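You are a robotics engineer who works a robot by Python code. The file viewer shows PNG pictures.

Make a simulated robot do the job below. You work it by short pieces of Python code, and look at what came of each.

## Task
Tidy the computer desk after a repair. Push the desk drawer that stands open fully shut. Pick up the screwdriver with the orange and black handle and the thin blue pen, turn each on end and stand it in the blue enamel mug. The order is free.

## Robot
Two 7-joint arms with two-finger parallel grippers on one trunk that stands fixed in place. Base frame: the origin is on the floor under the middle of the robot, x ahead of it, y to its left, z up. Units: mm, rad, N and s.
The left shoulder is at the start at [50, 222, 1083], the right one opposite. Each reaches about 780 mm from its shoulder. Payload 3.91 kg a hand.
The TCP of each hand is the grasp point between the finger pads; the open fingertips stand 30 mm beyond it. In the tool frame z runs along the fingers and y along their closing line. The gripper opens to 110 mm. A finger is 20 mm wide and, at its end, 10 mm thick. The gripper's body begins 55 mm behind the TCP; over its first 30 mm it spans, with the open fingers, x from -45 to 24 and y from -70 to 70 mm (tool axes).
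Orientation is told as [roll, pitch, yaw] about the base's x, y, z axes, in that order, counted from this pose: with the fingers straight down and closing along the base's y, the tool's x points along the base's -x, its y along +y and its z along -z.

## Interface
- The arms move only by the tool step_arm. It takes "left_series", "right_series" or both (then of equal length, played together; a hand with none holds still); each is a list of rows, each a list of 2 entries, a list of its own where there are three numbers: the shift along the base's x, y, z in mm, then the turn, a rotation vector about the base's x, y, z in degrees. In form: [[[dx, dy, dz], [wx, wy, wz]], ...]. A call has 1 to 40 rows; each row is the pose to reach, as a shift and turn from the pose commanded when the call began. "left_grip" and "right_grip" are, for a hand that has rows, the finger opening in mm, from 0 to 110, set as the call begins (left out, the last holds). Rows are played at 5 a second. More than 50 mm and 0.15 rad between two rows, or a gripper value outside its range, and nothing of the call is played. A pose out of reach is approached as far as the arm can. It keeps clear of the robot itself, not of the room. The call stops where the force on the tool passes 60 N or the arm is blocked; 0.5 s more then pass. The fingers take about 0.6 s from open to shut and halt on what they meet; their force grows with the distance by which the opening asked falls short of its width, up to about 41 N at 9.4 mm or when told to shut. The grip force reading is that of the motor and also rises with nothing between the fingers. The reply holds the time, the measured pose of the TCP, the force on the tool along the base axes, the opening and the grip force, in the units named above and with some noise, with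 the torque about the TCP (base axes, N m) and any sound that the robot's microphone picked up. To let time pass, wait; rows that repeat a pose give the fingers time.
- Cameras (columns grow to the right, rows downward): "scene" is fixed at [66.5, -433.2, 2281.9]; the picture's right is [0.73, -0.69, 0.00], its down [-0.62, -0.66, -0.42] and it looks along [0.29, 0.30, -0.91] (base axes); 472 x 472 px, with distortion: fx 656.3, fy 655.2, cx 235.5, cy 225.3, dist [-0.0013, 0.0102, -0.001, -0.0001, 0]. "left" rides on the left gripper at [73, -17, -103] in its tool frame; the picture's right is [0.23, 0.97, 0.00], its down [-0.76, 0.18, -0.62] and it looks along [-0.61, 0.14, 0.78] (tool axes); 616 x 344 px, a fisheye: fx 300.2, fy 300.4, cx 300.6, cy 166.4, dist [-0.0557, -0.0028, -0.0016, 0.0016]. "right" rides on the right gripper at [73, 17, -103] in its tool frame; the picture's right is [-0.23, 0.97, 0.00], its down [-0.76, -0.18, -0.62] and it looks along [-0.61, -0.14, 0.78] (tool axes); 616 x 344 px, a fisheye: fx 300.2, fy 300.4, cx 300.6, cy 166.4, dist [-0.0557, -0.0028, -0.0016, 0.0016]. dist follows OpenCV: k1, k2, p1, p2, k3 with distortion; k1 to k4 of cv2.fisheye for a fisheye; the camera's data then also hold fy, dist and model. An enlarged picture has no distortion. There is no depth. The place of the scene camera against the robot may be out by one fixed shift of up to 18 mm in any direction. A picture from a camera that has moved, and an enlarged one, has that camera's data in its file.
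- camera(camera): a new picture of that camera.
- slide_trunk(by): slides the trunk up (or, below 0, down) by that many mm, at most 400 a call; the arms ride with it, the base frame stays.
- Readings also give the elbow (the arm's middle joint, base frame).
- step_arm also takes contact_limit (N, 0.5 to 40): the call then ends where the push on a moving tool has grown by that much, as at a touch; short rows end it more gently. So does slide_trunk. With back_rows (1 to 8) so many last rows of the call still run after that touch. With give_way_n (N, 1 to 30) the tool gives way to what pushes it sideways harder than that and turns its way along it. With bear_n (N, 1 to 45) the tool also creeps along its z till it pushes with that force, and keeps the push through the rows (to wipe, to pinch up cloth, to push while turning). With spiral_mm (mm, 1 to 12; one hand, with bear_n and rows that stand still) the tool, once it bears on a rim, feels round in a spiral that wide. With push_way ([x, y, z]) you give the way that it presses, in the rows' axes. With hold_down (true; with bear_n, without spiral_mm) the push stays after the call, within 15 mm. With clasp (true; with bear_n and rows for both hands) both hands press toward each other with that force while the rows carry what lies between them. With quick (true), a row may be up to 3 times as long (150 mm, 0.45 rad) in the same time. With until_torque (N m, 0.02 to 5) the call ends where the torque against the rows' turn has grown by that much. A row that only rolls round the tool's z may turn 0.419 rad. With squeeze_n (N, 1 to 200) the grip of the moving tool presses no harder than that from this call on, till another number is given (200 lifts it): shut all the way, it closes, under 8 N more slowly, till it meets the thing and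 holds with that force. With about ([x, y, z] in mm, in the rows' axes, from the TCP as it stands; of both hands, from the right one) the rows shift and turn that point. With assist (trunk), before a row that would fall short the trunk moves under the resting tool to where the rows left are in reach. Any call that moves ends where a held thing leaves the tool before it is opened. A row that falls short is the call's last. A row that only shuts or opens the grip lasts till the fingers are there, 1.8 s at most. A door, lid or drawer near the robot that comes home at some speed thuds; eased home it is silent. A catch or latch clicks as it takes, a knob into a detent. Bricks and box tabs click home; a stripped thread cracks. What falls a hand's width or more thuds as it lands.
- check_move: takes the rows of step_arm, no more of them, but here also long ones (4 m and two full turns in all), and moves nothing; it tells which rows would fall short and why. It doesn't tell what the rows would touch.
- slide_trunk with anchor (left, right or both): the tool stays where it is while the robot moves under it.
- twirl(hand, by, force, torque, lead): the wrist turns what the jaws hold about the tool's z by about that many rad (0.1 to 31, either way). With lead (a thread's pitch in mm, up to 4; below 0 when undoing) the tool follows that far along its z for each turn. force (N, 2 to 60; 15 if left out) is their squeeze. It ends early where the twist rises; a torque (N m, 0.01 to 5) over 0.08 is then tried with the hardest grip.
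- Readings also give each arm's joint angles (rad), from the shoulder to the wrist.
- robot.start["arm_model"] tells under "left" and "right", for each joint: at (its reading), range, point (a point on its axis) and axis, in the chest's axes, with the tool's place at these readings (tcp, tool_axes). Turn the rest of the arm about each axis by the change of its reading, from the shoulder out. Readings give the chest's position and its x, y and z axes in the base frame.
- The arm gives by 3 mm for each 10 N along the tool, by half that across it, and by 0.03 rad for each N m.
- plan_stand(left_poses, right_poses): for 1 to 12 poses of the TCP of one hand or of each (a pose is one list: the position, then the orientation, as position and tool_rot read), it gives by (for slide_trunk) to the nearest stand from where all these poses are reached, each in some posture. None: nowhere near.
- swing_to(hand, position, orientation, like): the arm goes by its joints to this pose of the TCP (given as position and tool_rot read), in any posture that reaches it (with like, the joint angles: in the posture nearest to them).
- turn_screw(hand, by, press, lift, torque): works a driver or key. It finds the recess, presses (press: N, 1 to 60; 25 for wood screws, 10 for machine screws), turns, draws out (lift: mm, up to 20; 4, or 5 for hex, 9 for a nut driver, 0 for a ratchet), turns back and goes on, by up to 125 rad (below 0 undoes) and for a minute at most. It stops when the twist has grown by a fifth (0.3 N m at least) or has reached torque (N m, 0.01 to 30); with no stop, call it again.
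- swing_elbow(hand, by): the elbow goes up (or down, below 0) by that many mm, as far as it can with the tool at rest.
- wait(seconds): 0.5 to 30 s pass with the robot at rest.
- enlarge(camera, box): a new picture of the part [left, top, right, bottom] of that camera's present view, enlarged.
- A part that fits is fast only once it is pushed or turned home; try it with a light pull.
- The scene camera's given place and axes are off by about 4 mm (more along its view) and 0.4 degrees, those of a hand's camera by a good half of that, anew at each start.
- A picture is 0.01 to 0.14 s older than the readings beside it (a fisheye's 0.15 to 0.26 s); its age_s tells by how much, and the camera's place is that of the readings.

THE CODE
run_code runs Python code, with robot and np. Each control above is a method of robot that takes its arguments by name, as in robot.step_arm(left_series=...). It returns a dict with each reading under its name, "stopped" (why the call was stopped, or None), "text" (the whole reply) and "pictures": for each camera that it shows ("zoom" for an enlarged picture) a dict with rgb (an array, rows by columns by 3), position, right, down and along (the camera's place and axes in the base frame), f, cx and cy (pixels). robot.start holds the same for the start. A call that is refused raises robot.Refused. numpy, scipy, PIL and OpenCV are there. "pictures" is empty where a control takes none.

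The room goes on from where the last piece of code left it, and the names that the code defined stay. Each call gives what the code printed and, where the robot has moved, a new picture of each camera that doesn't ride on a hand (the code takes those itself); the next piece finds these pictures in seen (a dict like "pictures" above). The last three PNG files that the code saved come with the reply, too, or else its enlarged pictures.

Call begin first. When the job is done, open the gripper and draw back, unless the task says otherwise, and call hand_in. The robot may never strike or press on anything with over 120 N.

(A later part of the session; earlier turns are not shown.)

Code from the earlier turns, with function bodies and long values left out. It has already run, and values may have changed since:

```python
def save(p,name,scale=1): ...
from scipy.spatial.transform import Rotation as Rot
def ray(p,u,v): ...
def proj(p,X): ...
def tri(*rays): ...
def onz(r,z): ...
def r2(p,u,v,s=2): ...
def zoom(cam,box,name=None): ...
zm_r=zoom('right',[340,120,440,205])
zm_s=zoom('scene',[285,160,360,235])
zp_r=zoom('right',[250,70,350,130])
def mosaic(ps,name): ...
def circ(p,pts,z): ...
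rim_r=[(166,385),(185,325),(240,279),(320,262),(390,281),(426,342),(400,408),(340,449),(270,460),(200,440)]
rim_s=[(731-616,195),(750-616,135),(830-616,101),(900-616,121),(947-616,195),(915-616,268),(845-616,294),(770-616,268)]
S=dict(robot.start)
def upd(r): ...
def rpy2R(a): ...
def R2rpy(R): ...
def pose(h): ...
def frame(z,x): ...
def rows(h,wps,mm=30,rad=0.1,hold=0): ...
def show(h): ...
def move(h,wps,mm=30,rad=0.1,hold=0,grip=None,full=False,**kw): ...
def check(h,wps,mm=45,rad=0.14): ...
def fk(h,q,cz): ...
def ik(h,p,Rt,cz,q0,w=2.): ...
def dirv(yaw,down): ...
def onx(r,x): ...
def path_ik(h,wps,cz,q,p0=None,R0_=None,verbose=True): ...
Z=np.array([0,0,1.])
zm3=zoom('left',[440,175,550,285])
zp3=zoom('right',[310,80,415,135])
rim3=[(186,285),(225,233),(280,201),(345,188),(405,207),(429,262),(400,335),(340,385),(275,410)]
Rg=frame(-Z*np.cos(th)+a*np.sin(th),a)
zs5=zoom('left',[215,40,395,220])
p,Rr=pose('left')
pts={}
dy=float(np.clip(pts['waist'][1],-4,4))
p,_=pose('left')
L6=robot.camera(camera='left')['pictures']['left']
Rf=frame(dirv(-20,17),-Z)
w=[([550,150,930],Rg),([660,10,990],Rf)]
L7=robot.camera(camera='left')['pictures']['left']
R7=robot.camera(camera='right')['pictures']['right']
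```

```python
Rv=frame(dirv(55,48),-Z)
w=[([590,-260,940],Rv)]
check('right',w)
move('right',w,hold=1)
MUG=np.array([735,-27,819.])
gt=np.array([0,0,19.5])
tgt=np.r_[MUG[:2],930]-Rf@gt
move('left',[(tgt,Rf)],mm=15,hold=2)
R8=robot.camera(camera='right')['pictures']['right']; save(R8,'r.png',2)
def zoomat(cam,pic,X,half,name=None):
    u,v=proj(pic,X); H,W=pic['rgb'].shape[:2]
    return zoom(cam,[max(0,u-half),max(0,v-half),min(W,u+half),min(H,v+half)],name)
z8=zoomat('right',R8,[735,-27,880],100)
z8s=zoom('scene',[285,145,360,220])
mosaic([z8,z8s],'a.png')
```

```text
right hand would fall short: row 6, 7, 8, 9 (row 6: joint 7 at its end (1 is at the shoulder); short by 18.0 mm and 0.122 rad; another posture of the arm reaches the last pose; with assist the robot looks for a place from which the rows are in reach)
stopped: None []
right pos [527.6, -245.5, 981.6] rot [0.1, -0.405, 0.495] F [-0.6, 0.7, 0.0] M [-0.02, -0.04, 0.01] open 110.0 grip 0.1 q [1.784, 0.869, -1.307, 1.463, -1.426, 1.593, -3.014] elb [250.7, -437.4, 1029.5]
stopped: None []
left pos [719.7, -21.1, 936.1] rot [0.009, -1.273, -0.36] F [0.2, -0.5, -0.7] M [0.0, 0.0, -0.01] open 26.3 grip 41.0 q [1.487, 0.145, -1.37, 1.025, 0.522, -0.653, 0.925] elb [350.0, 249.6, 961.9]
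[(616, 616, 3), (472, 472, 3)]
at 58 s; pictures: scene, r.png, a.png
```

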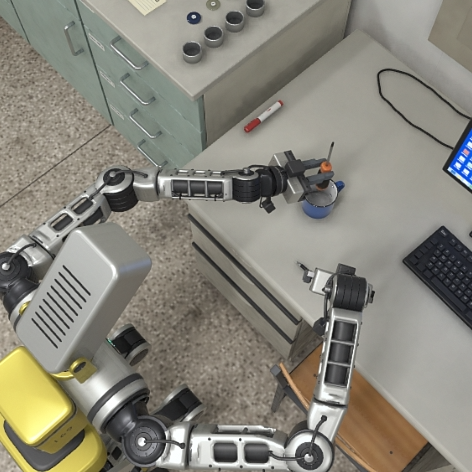

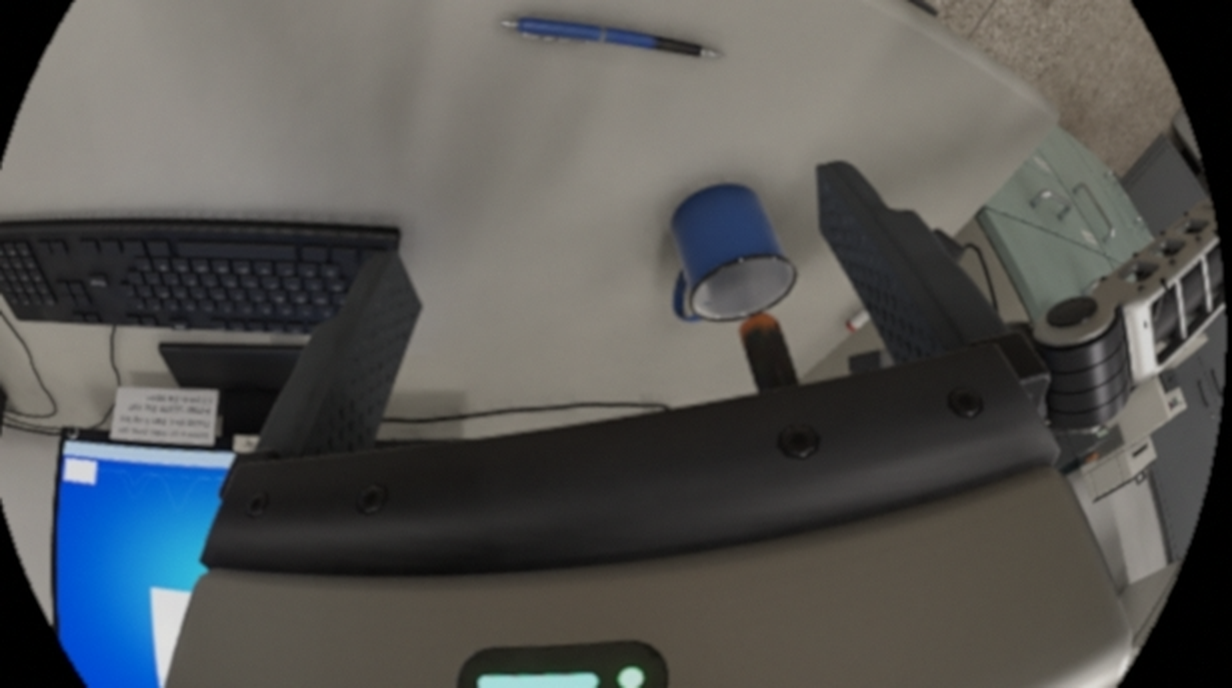

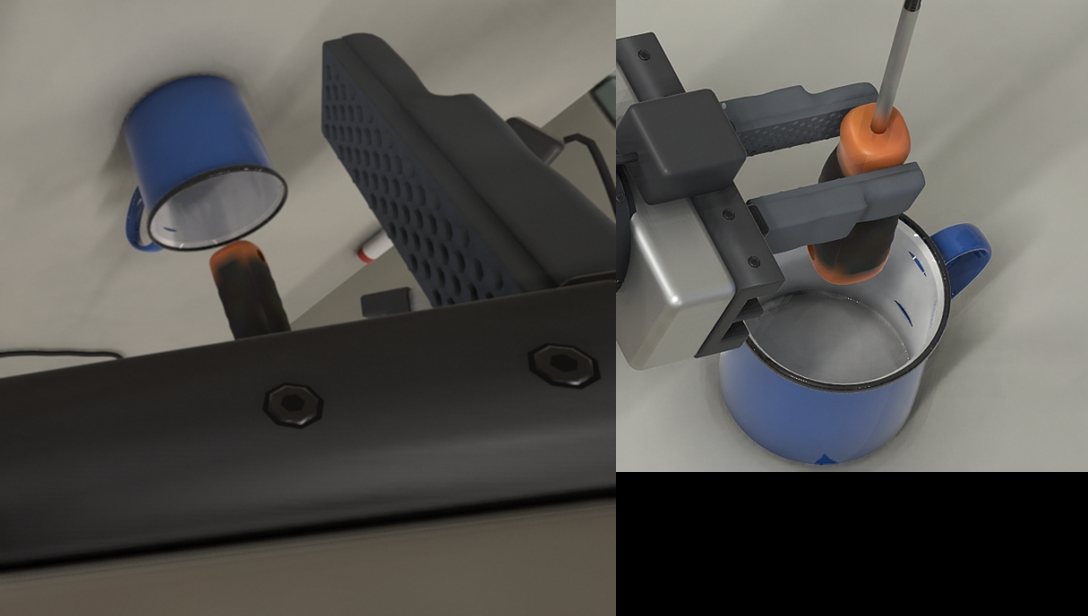

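```python
z9=zoomat('right',R8,[735,-27,830],55,'a.png')
rim8=[(148,228),(165,197),(200,175),(245,166),(278,174),(287,192),(268,220),(225,243),(180,249)]
for zz in (815,820,825): print(zz,circ(z8,rim8,zz),circ(zm_r,rim_r,zz),circ(zm3,rim3,zz),circ(zm_s,rim_s,zz))
off=np.array([-11,-6,0])
def rs(p,u,v):
    o,d=ray(p,u,v); return o+off,d
print('end',tri(ray(z8,233,250),rs(z8s,846-616,255)))
print('neck',onz(rs(z8s,878-616,128),945),'tip black',onz(rs(z8s,912-616,10),1030))
p,Rr=pose('left'); print(p+Rr@gt)
```

```text
815 (array([741.3, -26. ]), np.float64(44.5), np.float64(0.63)) (array([742. , -27.7]), np.float64(43.7), np.float64(0.58)) (array([735.2, -28.6]), np.float64(43.4), np.float64(0.43)) (array([749.4, -20.5]), np.float64(43.5), np.float64(0.29))
820 (array([734.6, -31.7]), np.float64(43.5), np.float64(0.63)) (array([737.5, -28.7]), np.float64(43.1), np.float64(0.56)) (array([729.7, -23.4]), np.float64(42.2), np.float64(0.39)) (array([747. , -21.9]), np.float64(43.4), np.float64(0.31))
825 (array([727.9, -37.5]), np.float64(42.6), np.float64(0.6)) (array([732.9, -29.8]), np.float64(42.6), np.float64(0.55)) (array([724.2, -18.2]), np.float64(41.1), np.float64(0.4)) (array([744.7, -23.3]), np.float64(43.2), np.float64(0.3))
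end (array([737.9, -26.7, 845.8]), [0.5, 0.5])
neck [738.  -26.1 945. ] tip black [ 738.2  -27.7 1030. ]
[737.20783882 -27.50248232 930.37865402]
at 58 s; pictures: a.png
```

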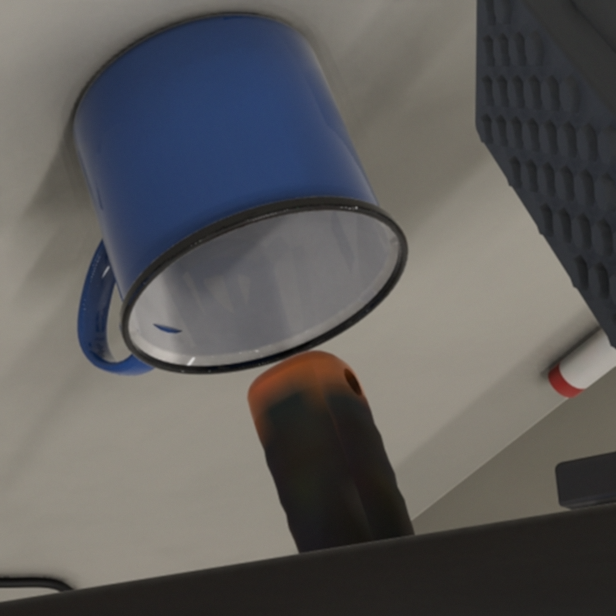

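```python
MUG=np.array([737,-28,819.])
endt=gt+Rf.T@np.array([0,0,-84.5])   # handle end in the tool frame
Rl=frame(dirv(-20,28),-Z)
def tcp_for(E,Rr): return np.array(E,float)-Rr@endt
w=[(tcp_for([737,-28,800],Rf),Rf),(tcp_for([737,-28,768],Rl),Rl)]
check('left',w+[(tcp_for([737,-28,738],Rl),Rl)])
move('left',w,mm=5,rad=.03,contact_limit=4)
z10=zoomat('right',R8,[735,-27,830],55); z10s=zoom('scene',[285,155,360,230]); mosaic([z10,z10s],'a.png')
p,Rr=pose('left'); print('end',p+Rr@endt)
```

```text
every row is in reach
stopped: None []
left pos [734.5, -29.6, 860.8] rot [-0.003, -1.077, -0.347] F [0.4, -0.9, -1.0] M [0.01, -0.03, -0.04] open 26.3 grip 40.7 q [1.466, -0.002, -1.436, 0.716, 0.831, -0.607, 0.661] elb [346.3, 202.9, 950.6]
[(616, 616, 3), (472, 472, 3)]
end [735.04154669 -29.93686216 768.69351704]
at 62 s; pictures: scene, a.png
```

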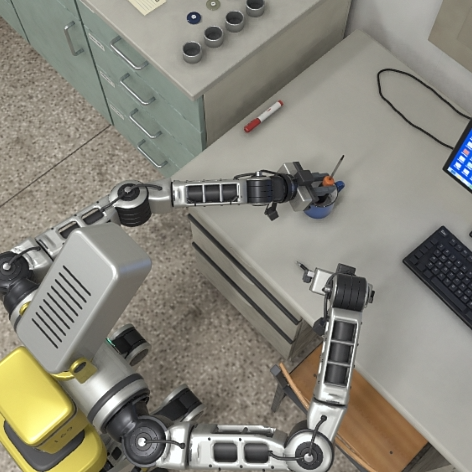

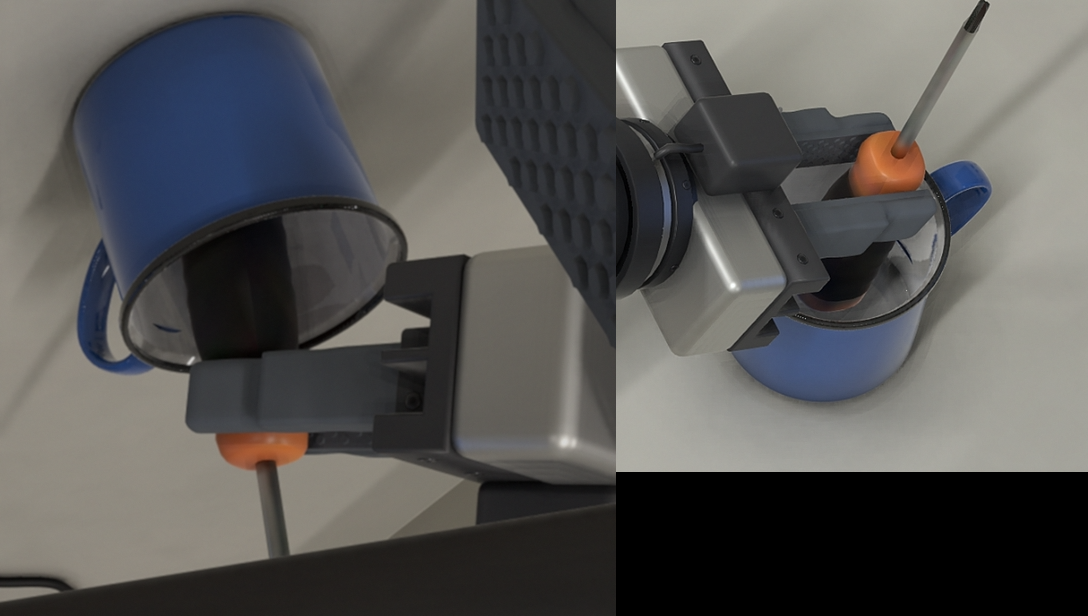

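```python
move('left',[(tcp_for([736,-28,752],Rl),Rl)],mm=3,contact_limit=3)
if not S['stopped']: move('left',[(tcp_for([736,-28,738],Rl),Rl)],mm=1,contact_limit=3,full=True)
z10=zoomat('right',R8,[735,-27,830],55); z10s=zoom('scene',[285,155,360,230]); mosaic([z10,z10s],'a.png')
p,Rr=pose('left'); print('end',p+Rr@endt)
L9=robot.camera(camera='left')['pictures']['left']; save(L9,'l.png',2)
```

```text
stopped: None []
left pos [736.8, -24.6, 844.2] rot [0.009, -1.08, -0.357] F [-0.7, -0.6, -0.2] M [0.02, 0.0, -0.04] open 26.3 grip 41.2 q [1.436, -0.003, -1.44, 0.702, 0.798, -0.578, 0.674] elb [349.9, 198.6, 942.2]
t: 65.7
left_position: [734.9, -26.5, 837.9]
left_tool_rot: [0.004, -1.09, -0.353]
left_wrist_force: [0.9, -0.5, 0.6]
left_moment: [0.02, -0.01, -0.03]
left_opening: 26.3
left_grasp_force: 41.0
left_joint angles: [1.422, 0.0, -1.442, 0.71, 0.763, -0.567, 0.705]
left_elbow: [342.8, 202.3, 942.5]
right_position: [527.7, -245.7, 981.3]
right_tool_rot: [0.1, -0.404, 0.495]
right_wrist_force: [0.2, 0.8, -0.2]
right_moment: [-0.03, 0.01, 0.01]
right_opening: 110.0
right_grasp_force: 0.1
right_joint angles: [1.789, 0.867, -1.309, 1.459, -1.424, 1.599, -3.014]
right_elbow: [253.5, -436.7, 1030.3]
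left joints allow a turn about the tool's z of: [4.189, -3.142]
trunk travel left (down, up): [-222.0, 260.0]
chest position: [-0.1, 0.5, 979.2]
chest axes: [[1.0, 0.0, 0.0], [0.0, 1.0, 0.0], [0.0, 0.0, 1.0]]
stopped in row 9 (left hand): the force on the tool changed by as much as was asked; the commanded pose now lies on the row's line, as far along as the tool got
[(616, 616, 3), (472, 472, 3)]
end [736.66983616 -26.96362378 745.80948102]
at 66 s; pictures: scene, a.png, l.png
```

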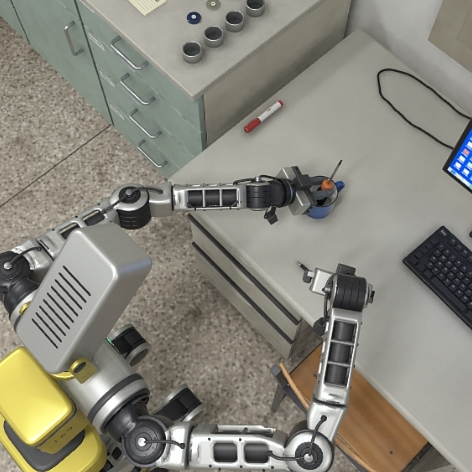

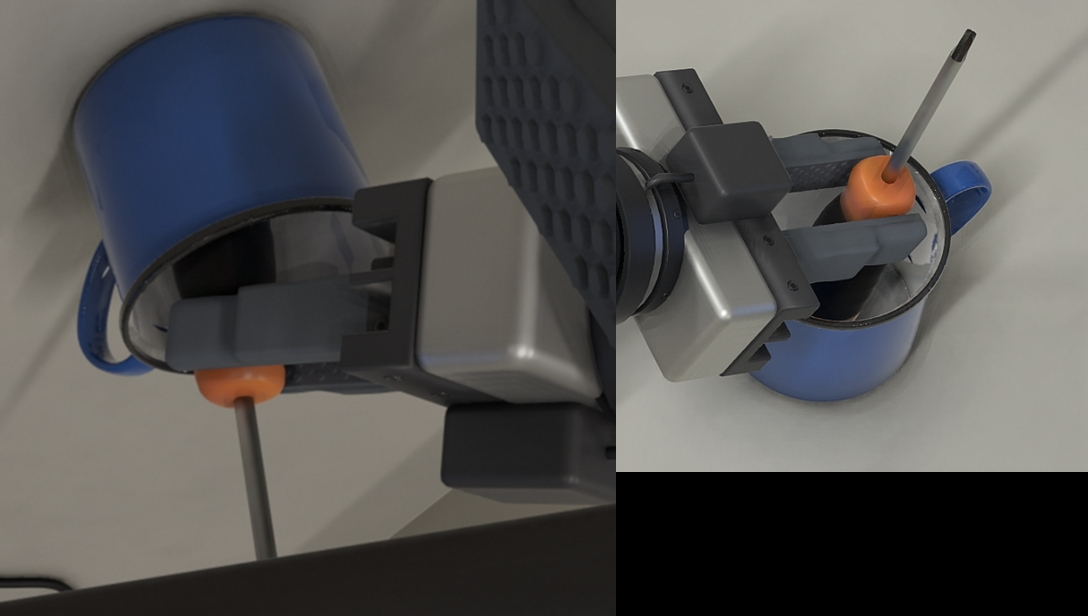

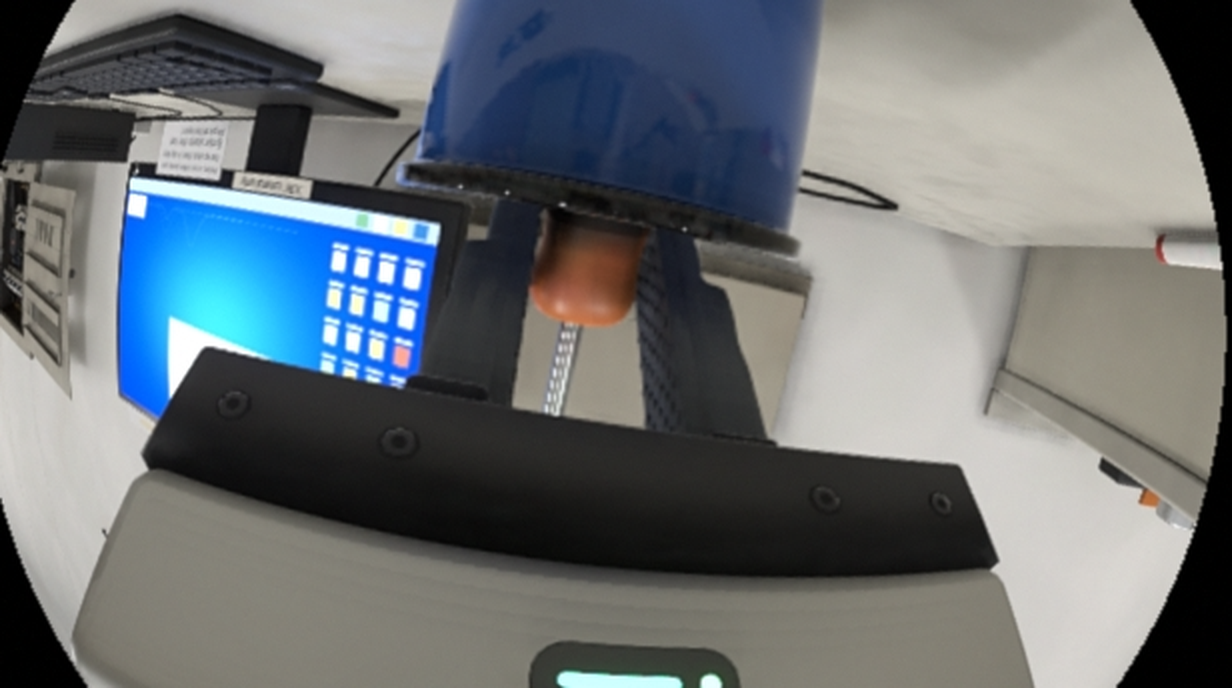

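```python
move('left',[(None,None)],grip=35,hold=6)
z10=zoomat('right',R8,[735,-27,830],55); z10s=zoom('scene',[285,155,360,230]); mosaic([z10,z10s],'a.png')
```

```text
stopped: None []
left pos [734.9, -25.8, 837.3] rot [0.004, -1.09, -0.353] F [0.2, -1.1, 0.7] M [-0.02, 0.0, 0.02] open 35.3 grip 0.0 q [1.421, -0.002, -1.442, 0.705, 0.766, -0.564, 0.7] elb [344.8, 203.8, 939.1]
[(616, 616, 3), (472, 472, 3)]
at 67 s; pictures: scene, a.png
```

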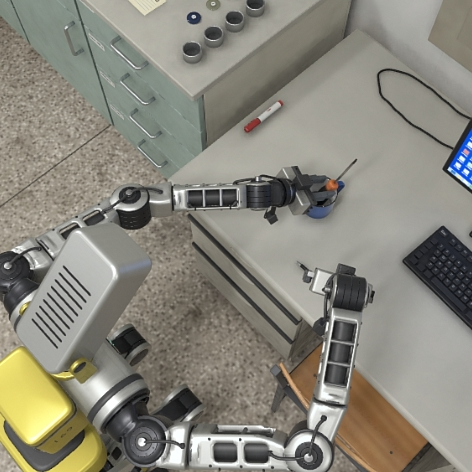

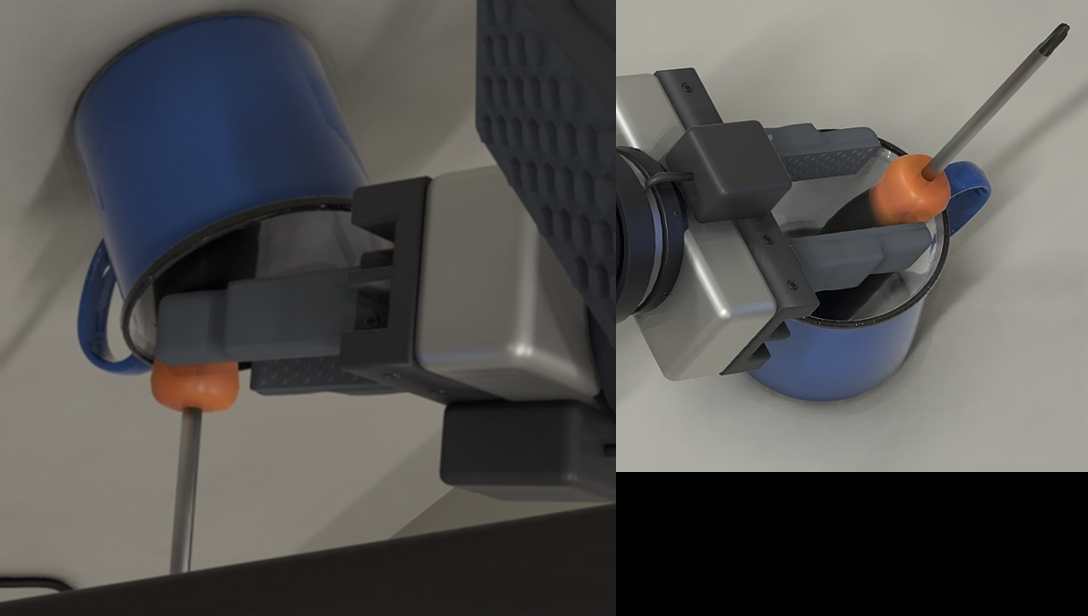

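```python
p,Rr=pose('left'); hb=dirv(-20,0)
move('left',[(p-hb*12+Z*10,Rr),(p-hb*40+Z*35,Rr)],mm=4,contact_limit=4)
move('left',[([600,60,930],Rl)],mm=20,hold=2)
z11=zoomat('right',R8,[745,-30,840],65); z11s=zoom('scene',[290,150,365,225]); mosaic([z11,z11s],'a.png')
```

```text
stopped: None []
left pos [697.8, -11.8, 873.0] rot [0.004, -1.09, -0.353] F [-1.0, -1.2, 0.0] M [0.01, 0.02, 0.0] open 35.3 grip 0.1 q [1.445, 0.185, -1.412, 1.098, 0.661, -0.759, 0.855] elb [346.2, 258.0, 945.3]
stopped: None []
left pos [600.5, 58.8, 929.2] rot [-0.006, -1.079, -0.345] F [0.6, -0.3, -0.9] M [-0.01, -0.04, 0.01] open 35.3 grip 0.0 q [1.534, 0.576, -1.375, 1.733, 0.733, -1.026, 0.979] elb [308.2, 368.2, 967.9]
[(616, 616, 3), (472, 472, 3)]
at 73 s; pictures: scene, a.png
```

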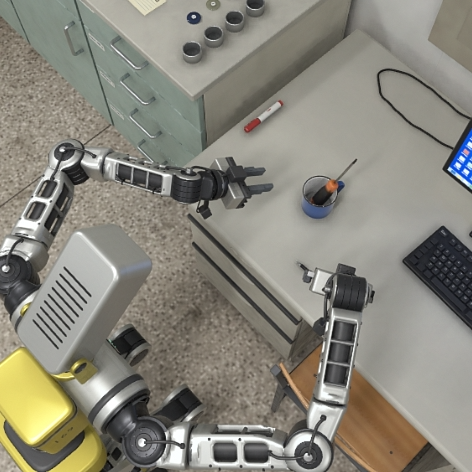

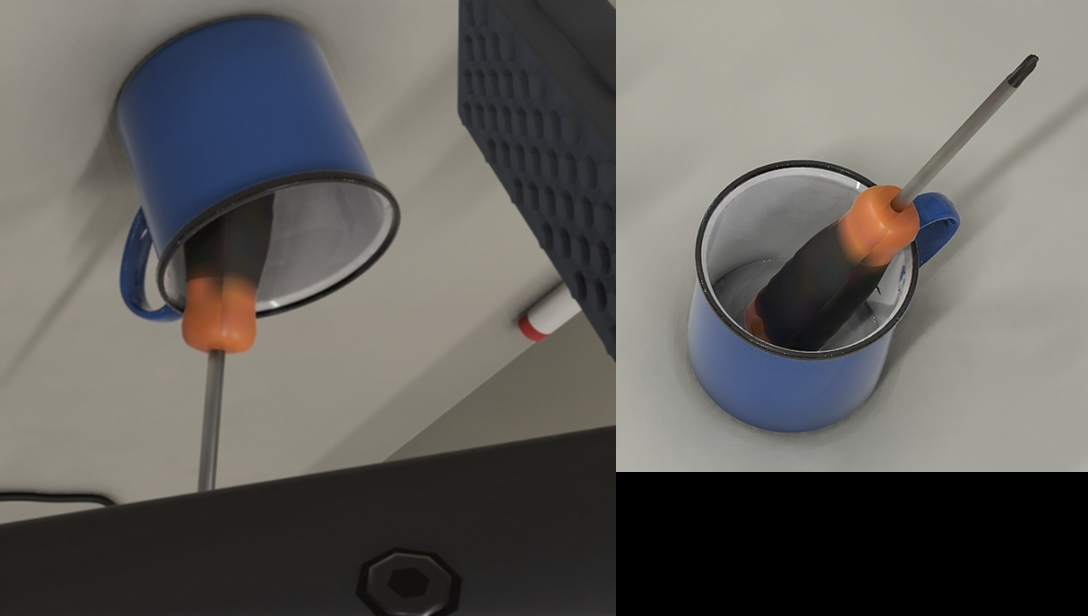

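```python
Rlv=frame(dirv(-45,68),-Z)
w=[([620,110,960],Rlv)]
check('left',w)
move('left',w,grip=110,hold=1)
b=np.array([-.02,1,0]); b/=np.linalg.norm(b); tp=np.radians(12)
Rp=frame(-Z*np.cos(tp)+b*np.sin(tp),b); Rq=frame(dirv(14,12),-Z)
GP=np.array([585.5,-200,745.5])
wr=[(GP-Rp[:,2]*125,Rp),(GP-Rp[:,2]*25,Rp),([585,-205,920],Rp),([660,-90,970],Rq),([695,-53,950],Rq),([695,-53,850],Rq)]
path_ik('right',wr,S['chest position'][2],np.array(S['right_joint angles']))
check('right',wr)
L10=robot.camera(camera='left')['pictures']['left']; save(L10,'l.png',2)
z12=zoomat('left',L10,[745,-30,820],60,'a.png')
```

```text
every row is in reach
stopped: None []
left pos [620.3, 109.9, 962.5] rot [0.003, -0.383, -0.788] F [-0.1, -1.2, -0.6] M [0.04, 0.0, 0.05] open 109.5 grip 0.0 q [1.773, 0.304, -1.328, 0.874, 1.599, -1.552, -0.19] elb [332.6, 290.9, 1040.6]
   [ 586.0196753  -225.98376512  867.76845009] [ 1.68  0.52 -1.48  0.9  -1.39  1.66 -1.18] 0.0 [[316.0, -354.0, 1005.0], [587.0, -265.0, 1054.0]]
   [ 585.60393506 -205.19675302  769.95369002] [ 1.51  0.52 -1.52  0.97 -1.44  1.47 -1.15] 0.0 [[318.0, -352.0, 960.0], [586.0, -245.0, 956.0]]
   [ 585. -205.  920.] [ 1.77  0.45 -1.46  0.83 -1.37  1.75 -1.15] 0.0 [[321.0, -333.0, 1031.0], [586.0, -244.0, 1106.0]]
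   [660. -90. 970.] [ 1.81  0.56 -1.79  1.58 -2.74  0.75 -1.66] 0.0 [[306.0, -364.0, 1033.0], [480.0, -135.0, 1010.0]]
   [695. -53. 950.] [ 1.74  0.39 -1.79  1.36 -2.76  0.69 -1.64] 0.1 [[329.0, -317.0, 1019.0], [515.0, -98.0, 989.0]]
   [695. -53. 850.] [ 1.84  0.2  -2.26  1.27 -2.81  0.62 -1.16] 32.0 [[337.0, -266.0, 1042.0], [522.0, -83.0, 916.0]]
Traceback (most recent call last):
  File "code29", line 10, in <module>
    check('right',wr)
    ~~~~~^^^^^^^^^^^^
  File "code7", line 35, in check
    print(robot.check_move(**{h+'_series':rows(h,wps,mm,rad)})['text'])
          ~~~~~~~~~~~~~~~~^^^^^^^^^^^^^^^^^^^^^^^^^^^^^^^^^^^^
Refused: the rows must be a list of 1 to 40 entries
at 75 s; pictures: scene
```

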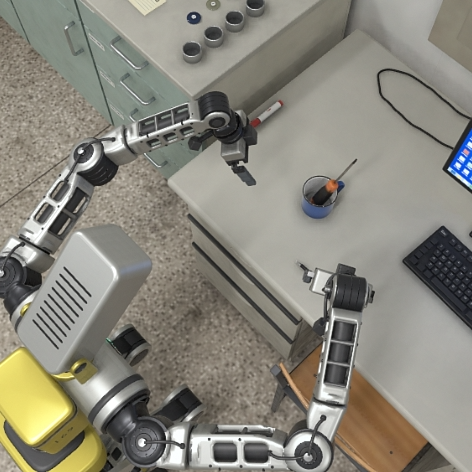

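```python
Rq2=frame(dirv(14,22),-Z)
check('right',wr+[([712,-50,848],Rq2)],mm=120,rad=.4)
L10=robot.camera(camera='left')['pictures']['left']; save(L10,'l.png',2)
z12=zoomat('left',L10,[745,-30,820],60,'a.png')
```

```text
right hand would fall short: row 17 (row 17: joint 5 at its end (1 is at the shoulder); short by 67.0 mm and 0.0 rad; another posture of the arm reaches the last pose; with assist the robot looks for a place from which the rows are in reach)
at 75 s; pictures: scene, l.png, a.png
```

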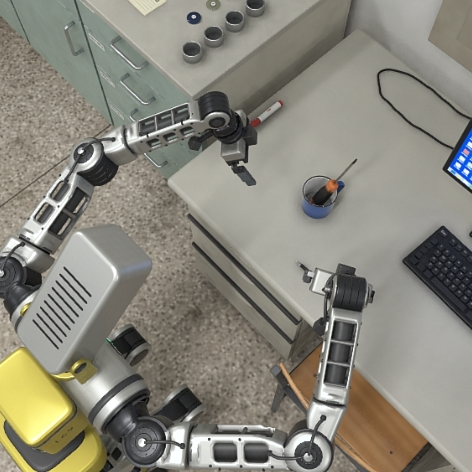

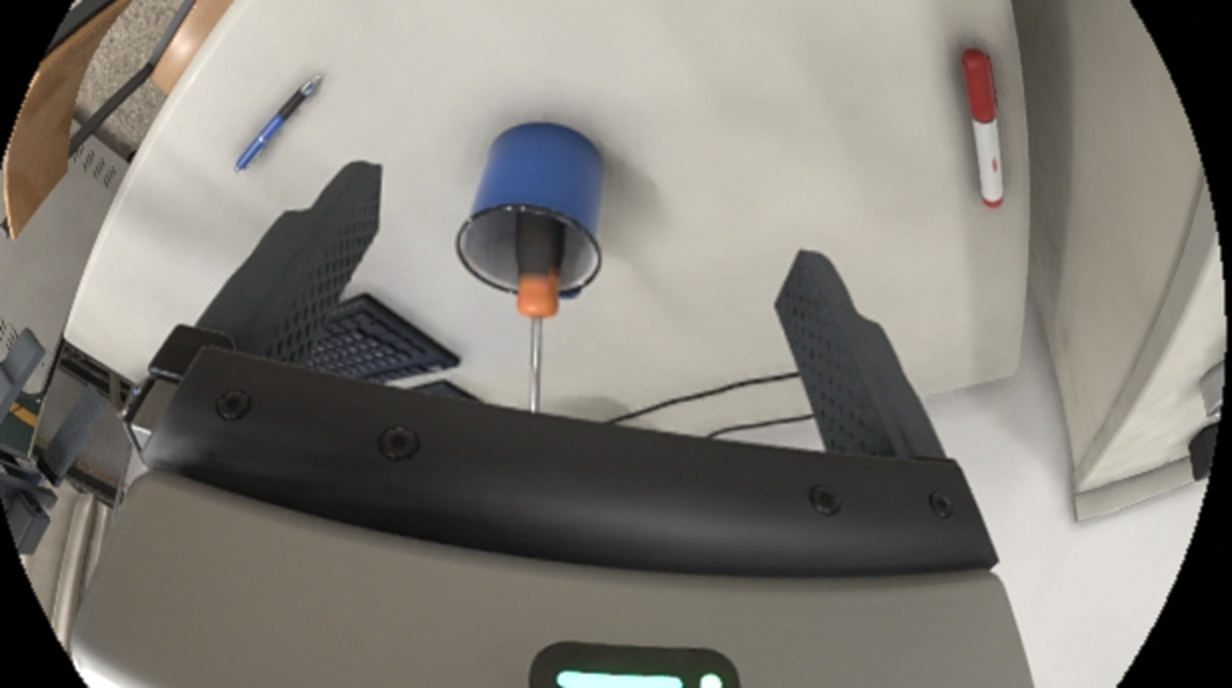

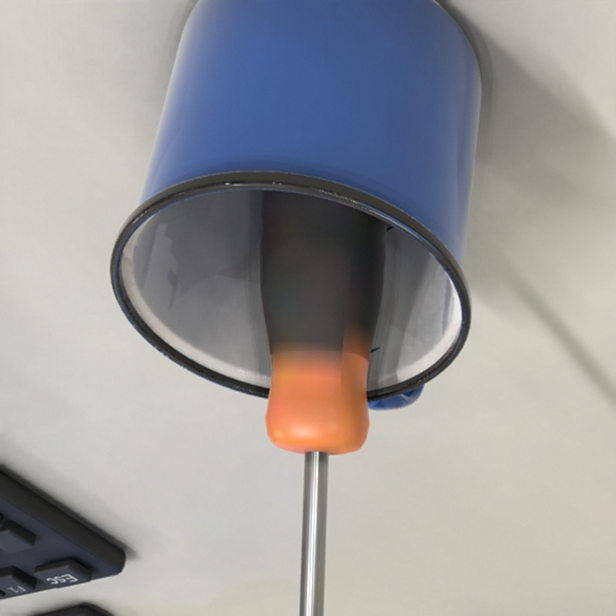

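```python
print('neck',tri(ray(z12,316,452),ray(z11,217,350),rs(z11s,899-616,203)))
print('shaft',tri(ray(z11,205,490),ray(z12,313,615)), 'black',onz(rs(z11s,1012-616,82),918))
rim12=[(116,268),(145,210),(240,181),(350,196),(430,245),(465,310),(440,365),(390,395),(240,388),(160,340)]
print(circ(z12,rim12,819),circ(z12,rim12,816),circ(z12,rim12,822))
q0=np.array(S['right_joint angles'])
for cz in (980,920,880):
  for yaw in (14,28):
    print(cz,yaw)
    Rq=frame(dirv(yaw,14),-Z); Rq2=frame(dirv(yaw,24),-Z)
    q=path_ik('right',wr[:3]+[([660,-90,970],Rq)],cz,q0,verbose=False)
    path_ik('right',[([697,-55,950],Rq),([697,-55,860],Rq),([712,-50,850],Rq2)],cz,q)
```

```text
neck (array([767.6, -44.4, 842.3]), [2.1, 1.3, 3.1])
shaft (array([784.8, -53.9, 883.6]), [4.5, 4.5]) black [802.1 -56.6 918. ]
(array([735.7, -33.3]), np.float64(43.3), np.float64(0.73)) (array([738.6, -36.2]), np.float64(43.9), np.float64(0.75)) (array([732.8, -30.3]), np.float64(42.7), np.float64(0.74))
980 14
   [697. -55. 950.] [ 1.74  0.39 -1.79  1.34 -2.7   0.68 -1.7 ] 0.1 [[330.0, -317.0, 1023.0], [518.0, -100.0, 996.0]]
   [697. -55. 860.] [ 1.7   0.32 -1.99  1.27 -2.81  0.62 -1.45] 20.8 [[337.0, -298.0, 1010.0], [525.0, -95.0, 925.0]]
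   [712. -50. 850.] [ 1.73  0.24 -2.06  1.15 -2.55  0.53 -1.61] 0.1 [[341.0, -277.0, 1016.0], [543.0, -92.0, 927.0]]
980 28
   [697. -55. 950.] [ 1.68  0.47 -1.7   1.3  -2.47  0.38 -2.08] 0.1 [[323.0, -338.0, 1008.0], [534.0, -142.0, 996.0]]
   [697. -55. 860.] [ 1.41  0.46 -1.55  1.26 -2.8   0.35 -1.98] 0.1 [[322.0, -335.0, 935.0], [534.0, -142.0, 906.0]]
   [712. -50. 850.] [ 1.59  0.36 -1.8   1.11 -2.24  0.33 -2.29] 0.4 [[336.0, -308.0, 980.0], [558.0, -131.0, 927.0]]
920 14
   [697. -55. 950.] [ 1.84  0.38 -1.74  1.3  -2.5   0.7  -1.87] 0.1 [[325.0, -314.0, 991.0], [518.0, -100.0, 996.0]]
   [697. -55. 860.] [ 1.64  0.39 -1.73  1.34 -2.8   0.69 -1.69] 0.0 [[332.0, -318.0, 937.0], [518.0, -100.0, 906.0]]
   [712. -50. 850.] [ 1.69  0.31 -1.76  1.17 -2.4   0.66 -1.98] 0.2 [[338.0, -293.0, 952.0], [543.0, -92.0, 927.0]]
920 28
   [697. -55. 950.] [ 1.77  0.45 -1.65  1.26 -2.19  0.44 -2.33] 0.1 [[321.0, -335.0, 974.0], [534.0, -142.0, 996.0]]
   [697. -55. 860.] [ 1.53  0.47 -1.55  1.3  -2.54  0.41 -2.16] 0.1 [[324.0, -339.0, 909.0], [534.0, -142.0, 906.0]]
   [712. -50. 850.] [ 1.6   0.38 -1.6   1.13 -2.07  0.49 -2.56] 0.3 [[334.0, -313.0, 927.0], [558.0, -131.0, 927.0]]
880 14
   [697. -55. 950.] [ 1.9   0.36 -1.71  1.25 -2.37  0.71 -1.99] 0.1 [[321.0, -309.0, 969.0], [518.0, -100.0, 996.0]]
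   [697. -55. 860.] [ 1.72  0.39 -1.71  1.34 -2.67  0.7  -1.78] 0.0 [[330.0, -318.0, 918.0], [518.0, -100.0, 906.0]]
   [712. -50. 850.] [ 1.75  0.3  -1.72  1.15 -2.29  0.7  -2.09] 0.2 [[336.0, -293.0, 928.0], [543.0, -92.0, 927.0]]
880 28
   [697. -55. 950.] [ 1.82  0.43 -1.59  1.21 -2.03  0.5  -2.48] 0.1 [[320.0, -329.0, 948.0], [534.0, -142.0, 996.0]]
   [697. -55. 860.] [ 1.61  0.47 -1.54  1.29 -2.39  0.45 -2.28] 0.1 [[324.0, -339.0, 890.0], [534.0, -142.0, 906.0]]
   [712. -50. 850.] [ 1.64  0.37 -1.53  1.11 -1.99  0.56 -2.65] 0.3 [[334.0, -311.0, 901.0], [559.0, -131.0, 927.0]]
at 75 s; pictures: none, as the robot has not moved
```

```python
move('left',[([585,120,1005],Rlv)],hold=0)
p,Rr=pose('right')
move('right',[(p+[0,0,40],Rot.from_rotvec([0,0,-.3]).as_matrix()@Rr)],hold=2)
print('wanted',p+[0,0,40],R2rpy(Rot.from_rotvec([0,0,-.3]).as_matrix()@Rr))
upd(robot.slide_trunk(by=-85)); show('left'); show('right'); print(S['chest position'])
tp=np.radians(14)
Rp=frame(-Z*np.cos(tp)+b*np.sin(tp),b); Rq=frame(dirv(20,14),-Z); Rq2=frame(dirv(20,24),-Z)
wr=[(GP-Rp[:,2]*110,Rp),(GP-Rp[:,2]*25,Rp),([575,-200,890],Rp),([650,-100,970],Rq),([697,-55,950],Rq),([697,-55,860],Rq),([712,-50,848],Rq2)]
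check('right',wr,mm=70,rad=.25)
```

```text
stopped: None []
left pos [583.4, 120.5, 1002.4] rot [0.004, -0.384, -0.786] F [0.8, -0.6, 0.9] M [-0.01, 0.01, -0.03] open 109.5 grip 0.1 q [1.841, 0.405, -1.314, 1.056, 1.649, -1.625, -0.084] elb [319.1, 324.8, 1057.5]
stopped: None []
right pos [528.2, -246.1, 1021.6] rot [0.102, -0.404, 0.198] F [-0.2, 1.4, -0.2] M [-0.01, 0.01, -0.02] open 110.0 grip 0.1 q [1.899, 0.813, -1.316, 1.435, -1.491, 1.681, -2.691] elb [255.7, -423.7, 1049.7]
wanted [ 527.9 -245.6 1021.2] [ 0.1   -0.404  0.195]
left pos [583.0, 119.9, 919.5] rot [0.004, -0.384, -0.788] F [-0.4, -0.5, -0.6] M [-0.02, 0.03, 0.03] open 109.5 grip 0.1 q [1.848, 0.401, -1.321, 1.047, 1.656, -1.625, -0.089] elb [321.2, 320.0, 970.4]
right pos [528.0, -246.3, 937.4] rot [0.102, -0.406, 0.199] F [0.0, -0.9, 0.1] M [-0.01, -0.01, 0.01] open 110.0 grip 0.1 q [1.909, 0.813, -1.328, 1.431, -1.484, 1.676, -2.695] elb [255.8, -423.8, 966.0]
[0.2, -0.1, 890.3]
every row is in reach
at 79 s; pictures: scene
```

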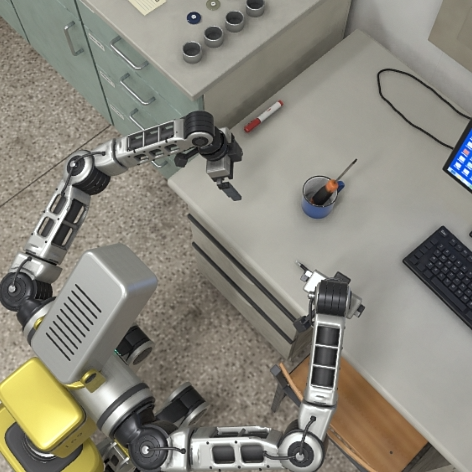

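```python
move('right',[(GP-Rp[:,2]*90,Rp)],grip=40,hold=2,mm=20)
R12=robot.camera(camera='right')['pictures']['right']; save(R12,'r.png',2)
zp12=zoomat('right',R12,[585,-170,745.5],115,'a.png')
print(proj(zp12,GP),proj(zp12,[587,-239,745.5]),proj(zp12,[584,-99,745.5]))
```

```text
stopped: None []
right pos [584.6, -222.8, 833.6] rot [-0.007, 0.246, -1.56] F [-0.1, 0.1, 0.7] M [-0.01, 0.01, -0.01] open 40.3 grip 0.0 q [1.745, 0.48, -1.421, 0.813, -1.379, 1.765, -1.189] elb [320.5, -340.2, 940.9]
[338.38541859 346.22382491] [367.51059317 466.87619314] [245.9383811  -78.74112375]
at 83 s; pictures: scene, r.png, a.png
```

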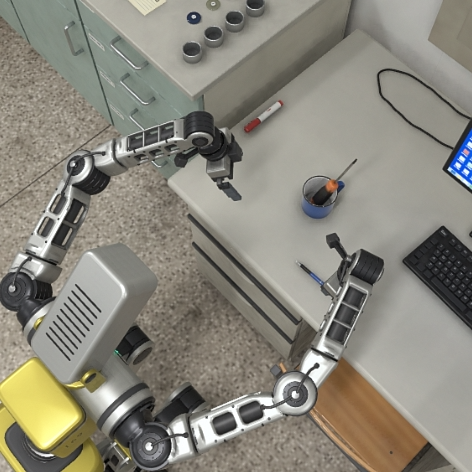

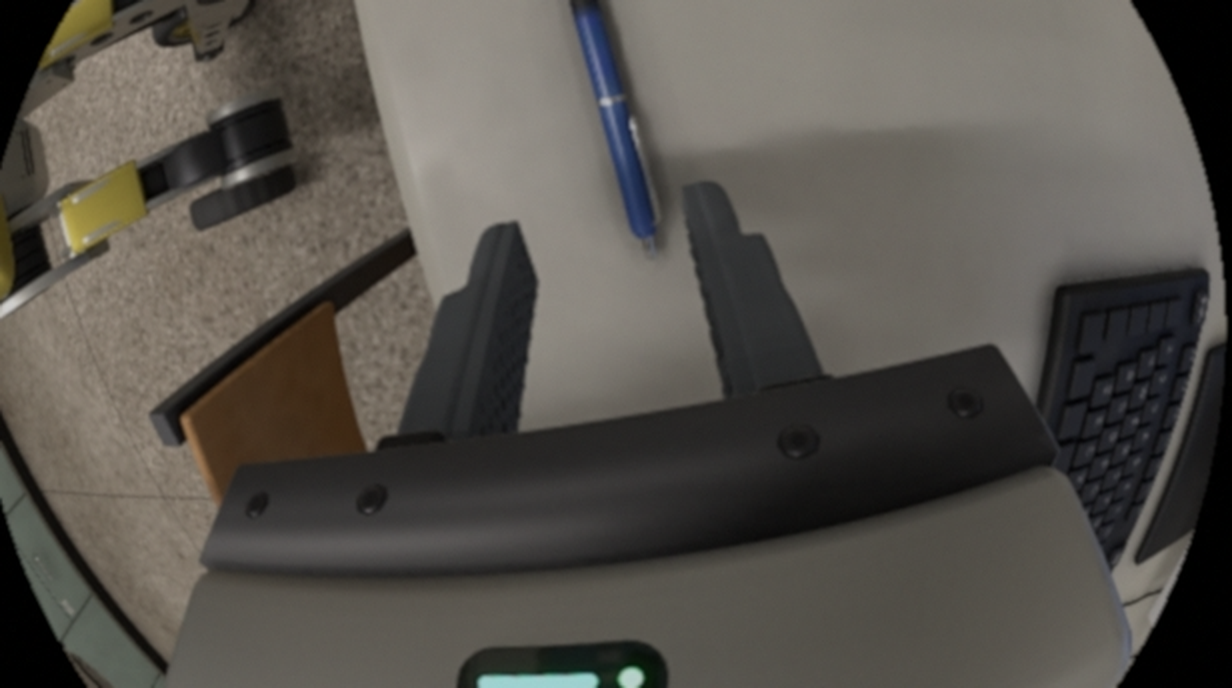

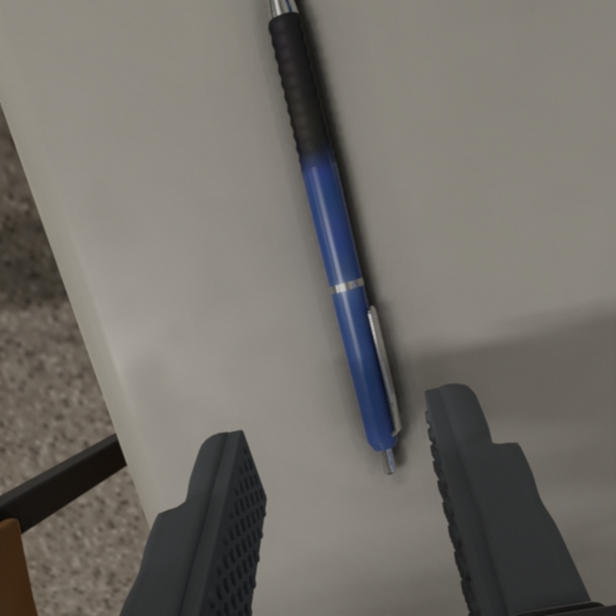

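```python
print('click',tri(ray(zp_r,85,364),ray(zp3,1268-1232,378),ray(zp12,392,473)))
print('ring',tri(ray(zp_r,266,317),ray(zp3,1477-1232,324),ray(zp12,347,287)))
c1=onz(ray(zp12,392,473),745.5); c2=onz(ray(zp12,347,286),745.5); c3=onz(ray(zp12,283,16),745.5)
print(c1,c2,c3,np.linalg.norm(onz(ray(zp12,331,289),745.5)-onz(ray(zp12,363,282),745.5)))
ptip=onz(ray(zp3,1790-1232,246),745); print('tip',ptip,onz(ray(zp3,1722-1232,264),745.5), onz(ray(zp3,1268-1232,378),745.5))
b=(c3-c1); b/=np.linalg.norm(b); print(b)
Rp=frame(-Z*np.cos(tp)+b*np.sin(tp),b)
GP=c1+b*41
print(GP)
move('right',[(GP-Rp[:,2]*40,Rp)],mm=10,hold=2)
R13=robot.camera(camera='right')['pictures']['right']
zp13=zoomat('right',R13,GP,90,'a.png'); print(proj(zp13,GP))
```

```text
click (array([ 593.9, -241.5,  744.2]), [0.3, 1.3, 1.5])
ring (array([ 591.1, -183.1,  743.5]), [0.3, 1.3, 1.2])
[ 594.5 -242.6  745.5] [ 591.5 -184.   745.5] [ 588.4 -118.7  745.5] 9.600520819205501
tip [585.9 -99.7 745. ] [ 586.8 -117.3  745.5] [ 592.7 -240.2  745.5]
[-0.04917369  0.99879024  0.        ]
[ 592.48387862 -201.64960007  745.5       ]
stopped: None []
right pos [593.2, -210.1, 782.4] rot [0.0, 0.24, -1.518] F [0.1, -0.1, 0.8] M [0.01, 0.01, 0.0] open 40.3 grip 0.0 q [1.658, 0.461, -1.436, 0.824, -1.403, 1.674, -1.227] elb [325.2, -334.6, 915.7]
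[311.10230502 336.29556171]
at 85 s; pictures: scene, a.png
```

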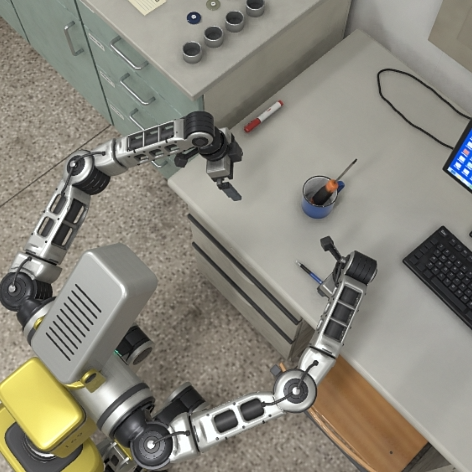

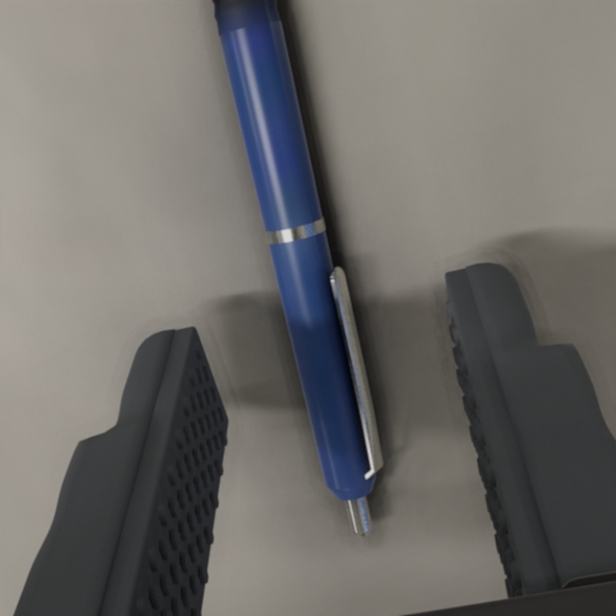

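```python
move('right',[(GP-Rp[:,2]*19,Rp)],mm=1.2,contact_limit=3.5)
p,_=pose('right'); print('touch',p)
if S['stopped']:
    move('right',[(p+[0,0,1.0],Rp)],mm=1,hold=1)
    move('right',[(None,None)],grip=0,hold=8,squeeze_n=22)
    Pp,Rpp=pose('right')
    zp14=zoomat('right',R13,GP,90,'a.png')
```

```text
stopped: stopped in row 13 (right hand): the force on the tool changed by as much as was asked; the commanded pose now lies on the row's line, as far along as the tool got []
right pos [592.9, -208.5, 771.4] rot [0.001, 0.247, -1.517] F [0.7, 0.0, -0.2] M [0.03, 0.03, 0.0] open 40.3 grip 0.1 q [1.635, 0.469, -1.435, 0.843, -1.405, 1.651, -1.222] elb [324.5, -337.4, 911.6]
touch [ 592.9 -208.5  771.4]
stopped: None []
right pos [594.3, -208.9, 773.1] rot [0.001, 0.247, -1.517] F [-0.3, -0.7, 0.4] M [0.03, 0.02, -0.02] open 40.3 grip 0.1 q [1.637, 0.469, -1.435, 0.843, -1.405, 1.653, -1.222] elb [324.5, -337.4, 911.6]
stopped: None []
right pos [594.3, -208.8, 773.3] rot [0.001, 0.247, -1.519] F [-0.1, 0.1, 0.4] M [0.0, -0.01, 0.03] open 11.2 grip 19.2 q [1.637, 0.469, -1.435, 0.843, -1.405, 1.653, -1.222] elb [324.5, -337.4, 911.6]
at 91 s; pictures: scene, a.png
```

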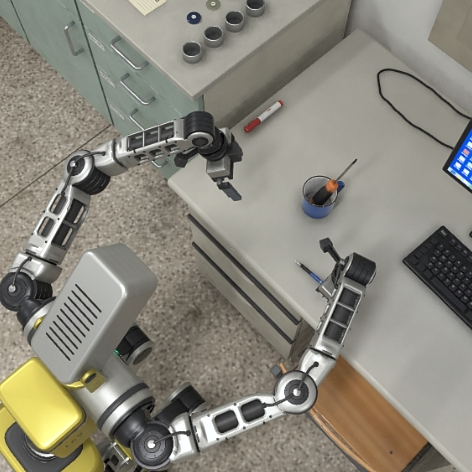

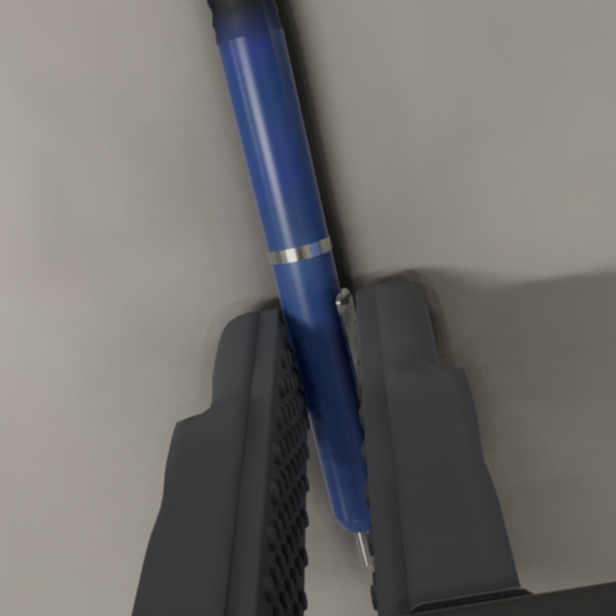

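```python
p,_=pose('right')
move('right',[(p+[0,0,15],Rp)],mm=3,hold=5)
zp15=zoomat('right',R13,GP,90)
L15=robot.camera(camera='left')['pictures']['left']
zl15=zoomat('left',L15,[590,-175,765],35)
mosaic([zp15,zl15],'a.png')
```

```text
stopped: None []
right pos [592.8, -207.0, 786.8] rot [0.0, 0.247, -1.528] F [-0.7, 0.0, 0.4] M [0.01, -0.02, -0.04] open 11.2 grip 19.6 q [1.663, 0.461, -1.429, 0.827, -1.4, 1.679, -1.213] elb [323.4, -337.0, 917.7]
[(616, 616, 3), (616, 616, 3)]
at 94 s; pictures: scene, a.png
```

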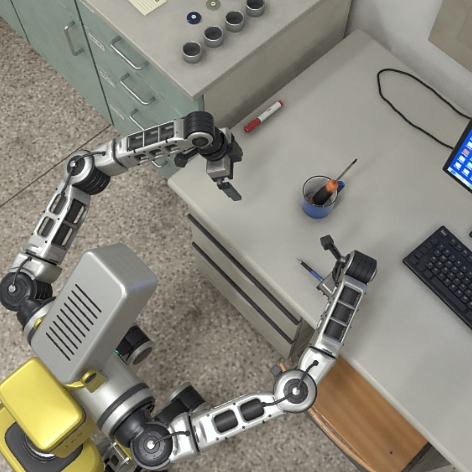

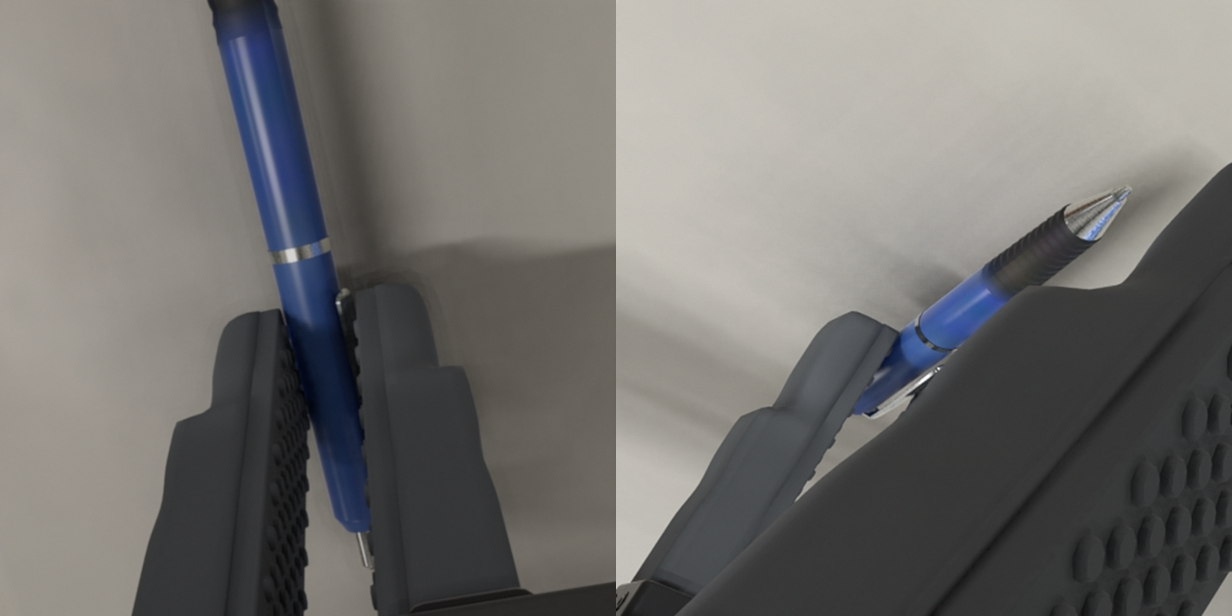

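```python
tipt=Rpp.T@(np.array([588.5,-99.7,744.5])-Pp); axt=Rpp.T@b; print(tipt,axt)
def tcp_pen(E,Rr): return np.array(E,float)-Rr@tipt
w=[([575,-200,885],Rp),([640,-110,965],Rq)]
check('right',w+[(tcp_pen([716,-50,845],Rq),Rq),(tcp_pen([716,-50,770],Rq),Rq),(tcp_pen([716,-50,742],Rq2),Rq2)],mm=70,rad=.25)
move('right',w[:1],mm=15)
move('right',w[1:],mm=15,rad=.06,hold=2)
p,Rr=pose('right'); print('tip',p+Rr@tipt,Rr@axt)
zp16=zoomat('right',R13,GP,90)
L16=robot.camera(camera='left')['pictures']['left']; save(L16,'l.png',2)
zs16=zoom('scene',[270,150,380,260])
mosaic([zp16,zs16],'a.png')
```

```text
[98.89665092 -0.19840667 54.63792705] [0.96964699 0.0023583  0.24449777]
every row is in reach
stopped: None []
right pos [576.4, -202.5, 886.2] rot [-0.004, 0.242, -1.521] F [-0.4, -0.4, 0.1] M [0.0, 0.0, 0.0] open 11.2 grip 20.5 q [1.836, 0.407, -1.396, 0.749, -1.368, 1.861, -1.187] elb [319.5, -322.5, 967.4]
stopped: None []
right pos [639.5, -106.9, 965.3] rot [-0.001, -1.327, 0.353] F [0.5, -0.5, 0.0] M [0.02, 0.02, 0.0] open 11.1 grip 19.8 q [1.857, 0.67, -1.574, 1.604, -2.316, 0.724, -2.14] elb [286.6, -389.5, 957.7]
tip [666.93959867 -97.06004717 856.13895497] [ 0.00227964  0.00309259 -0.99999262]
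[(616, 616, 3), (472, 472, 3)]
at 103 s; pictures: scene, l.png, a.png
```

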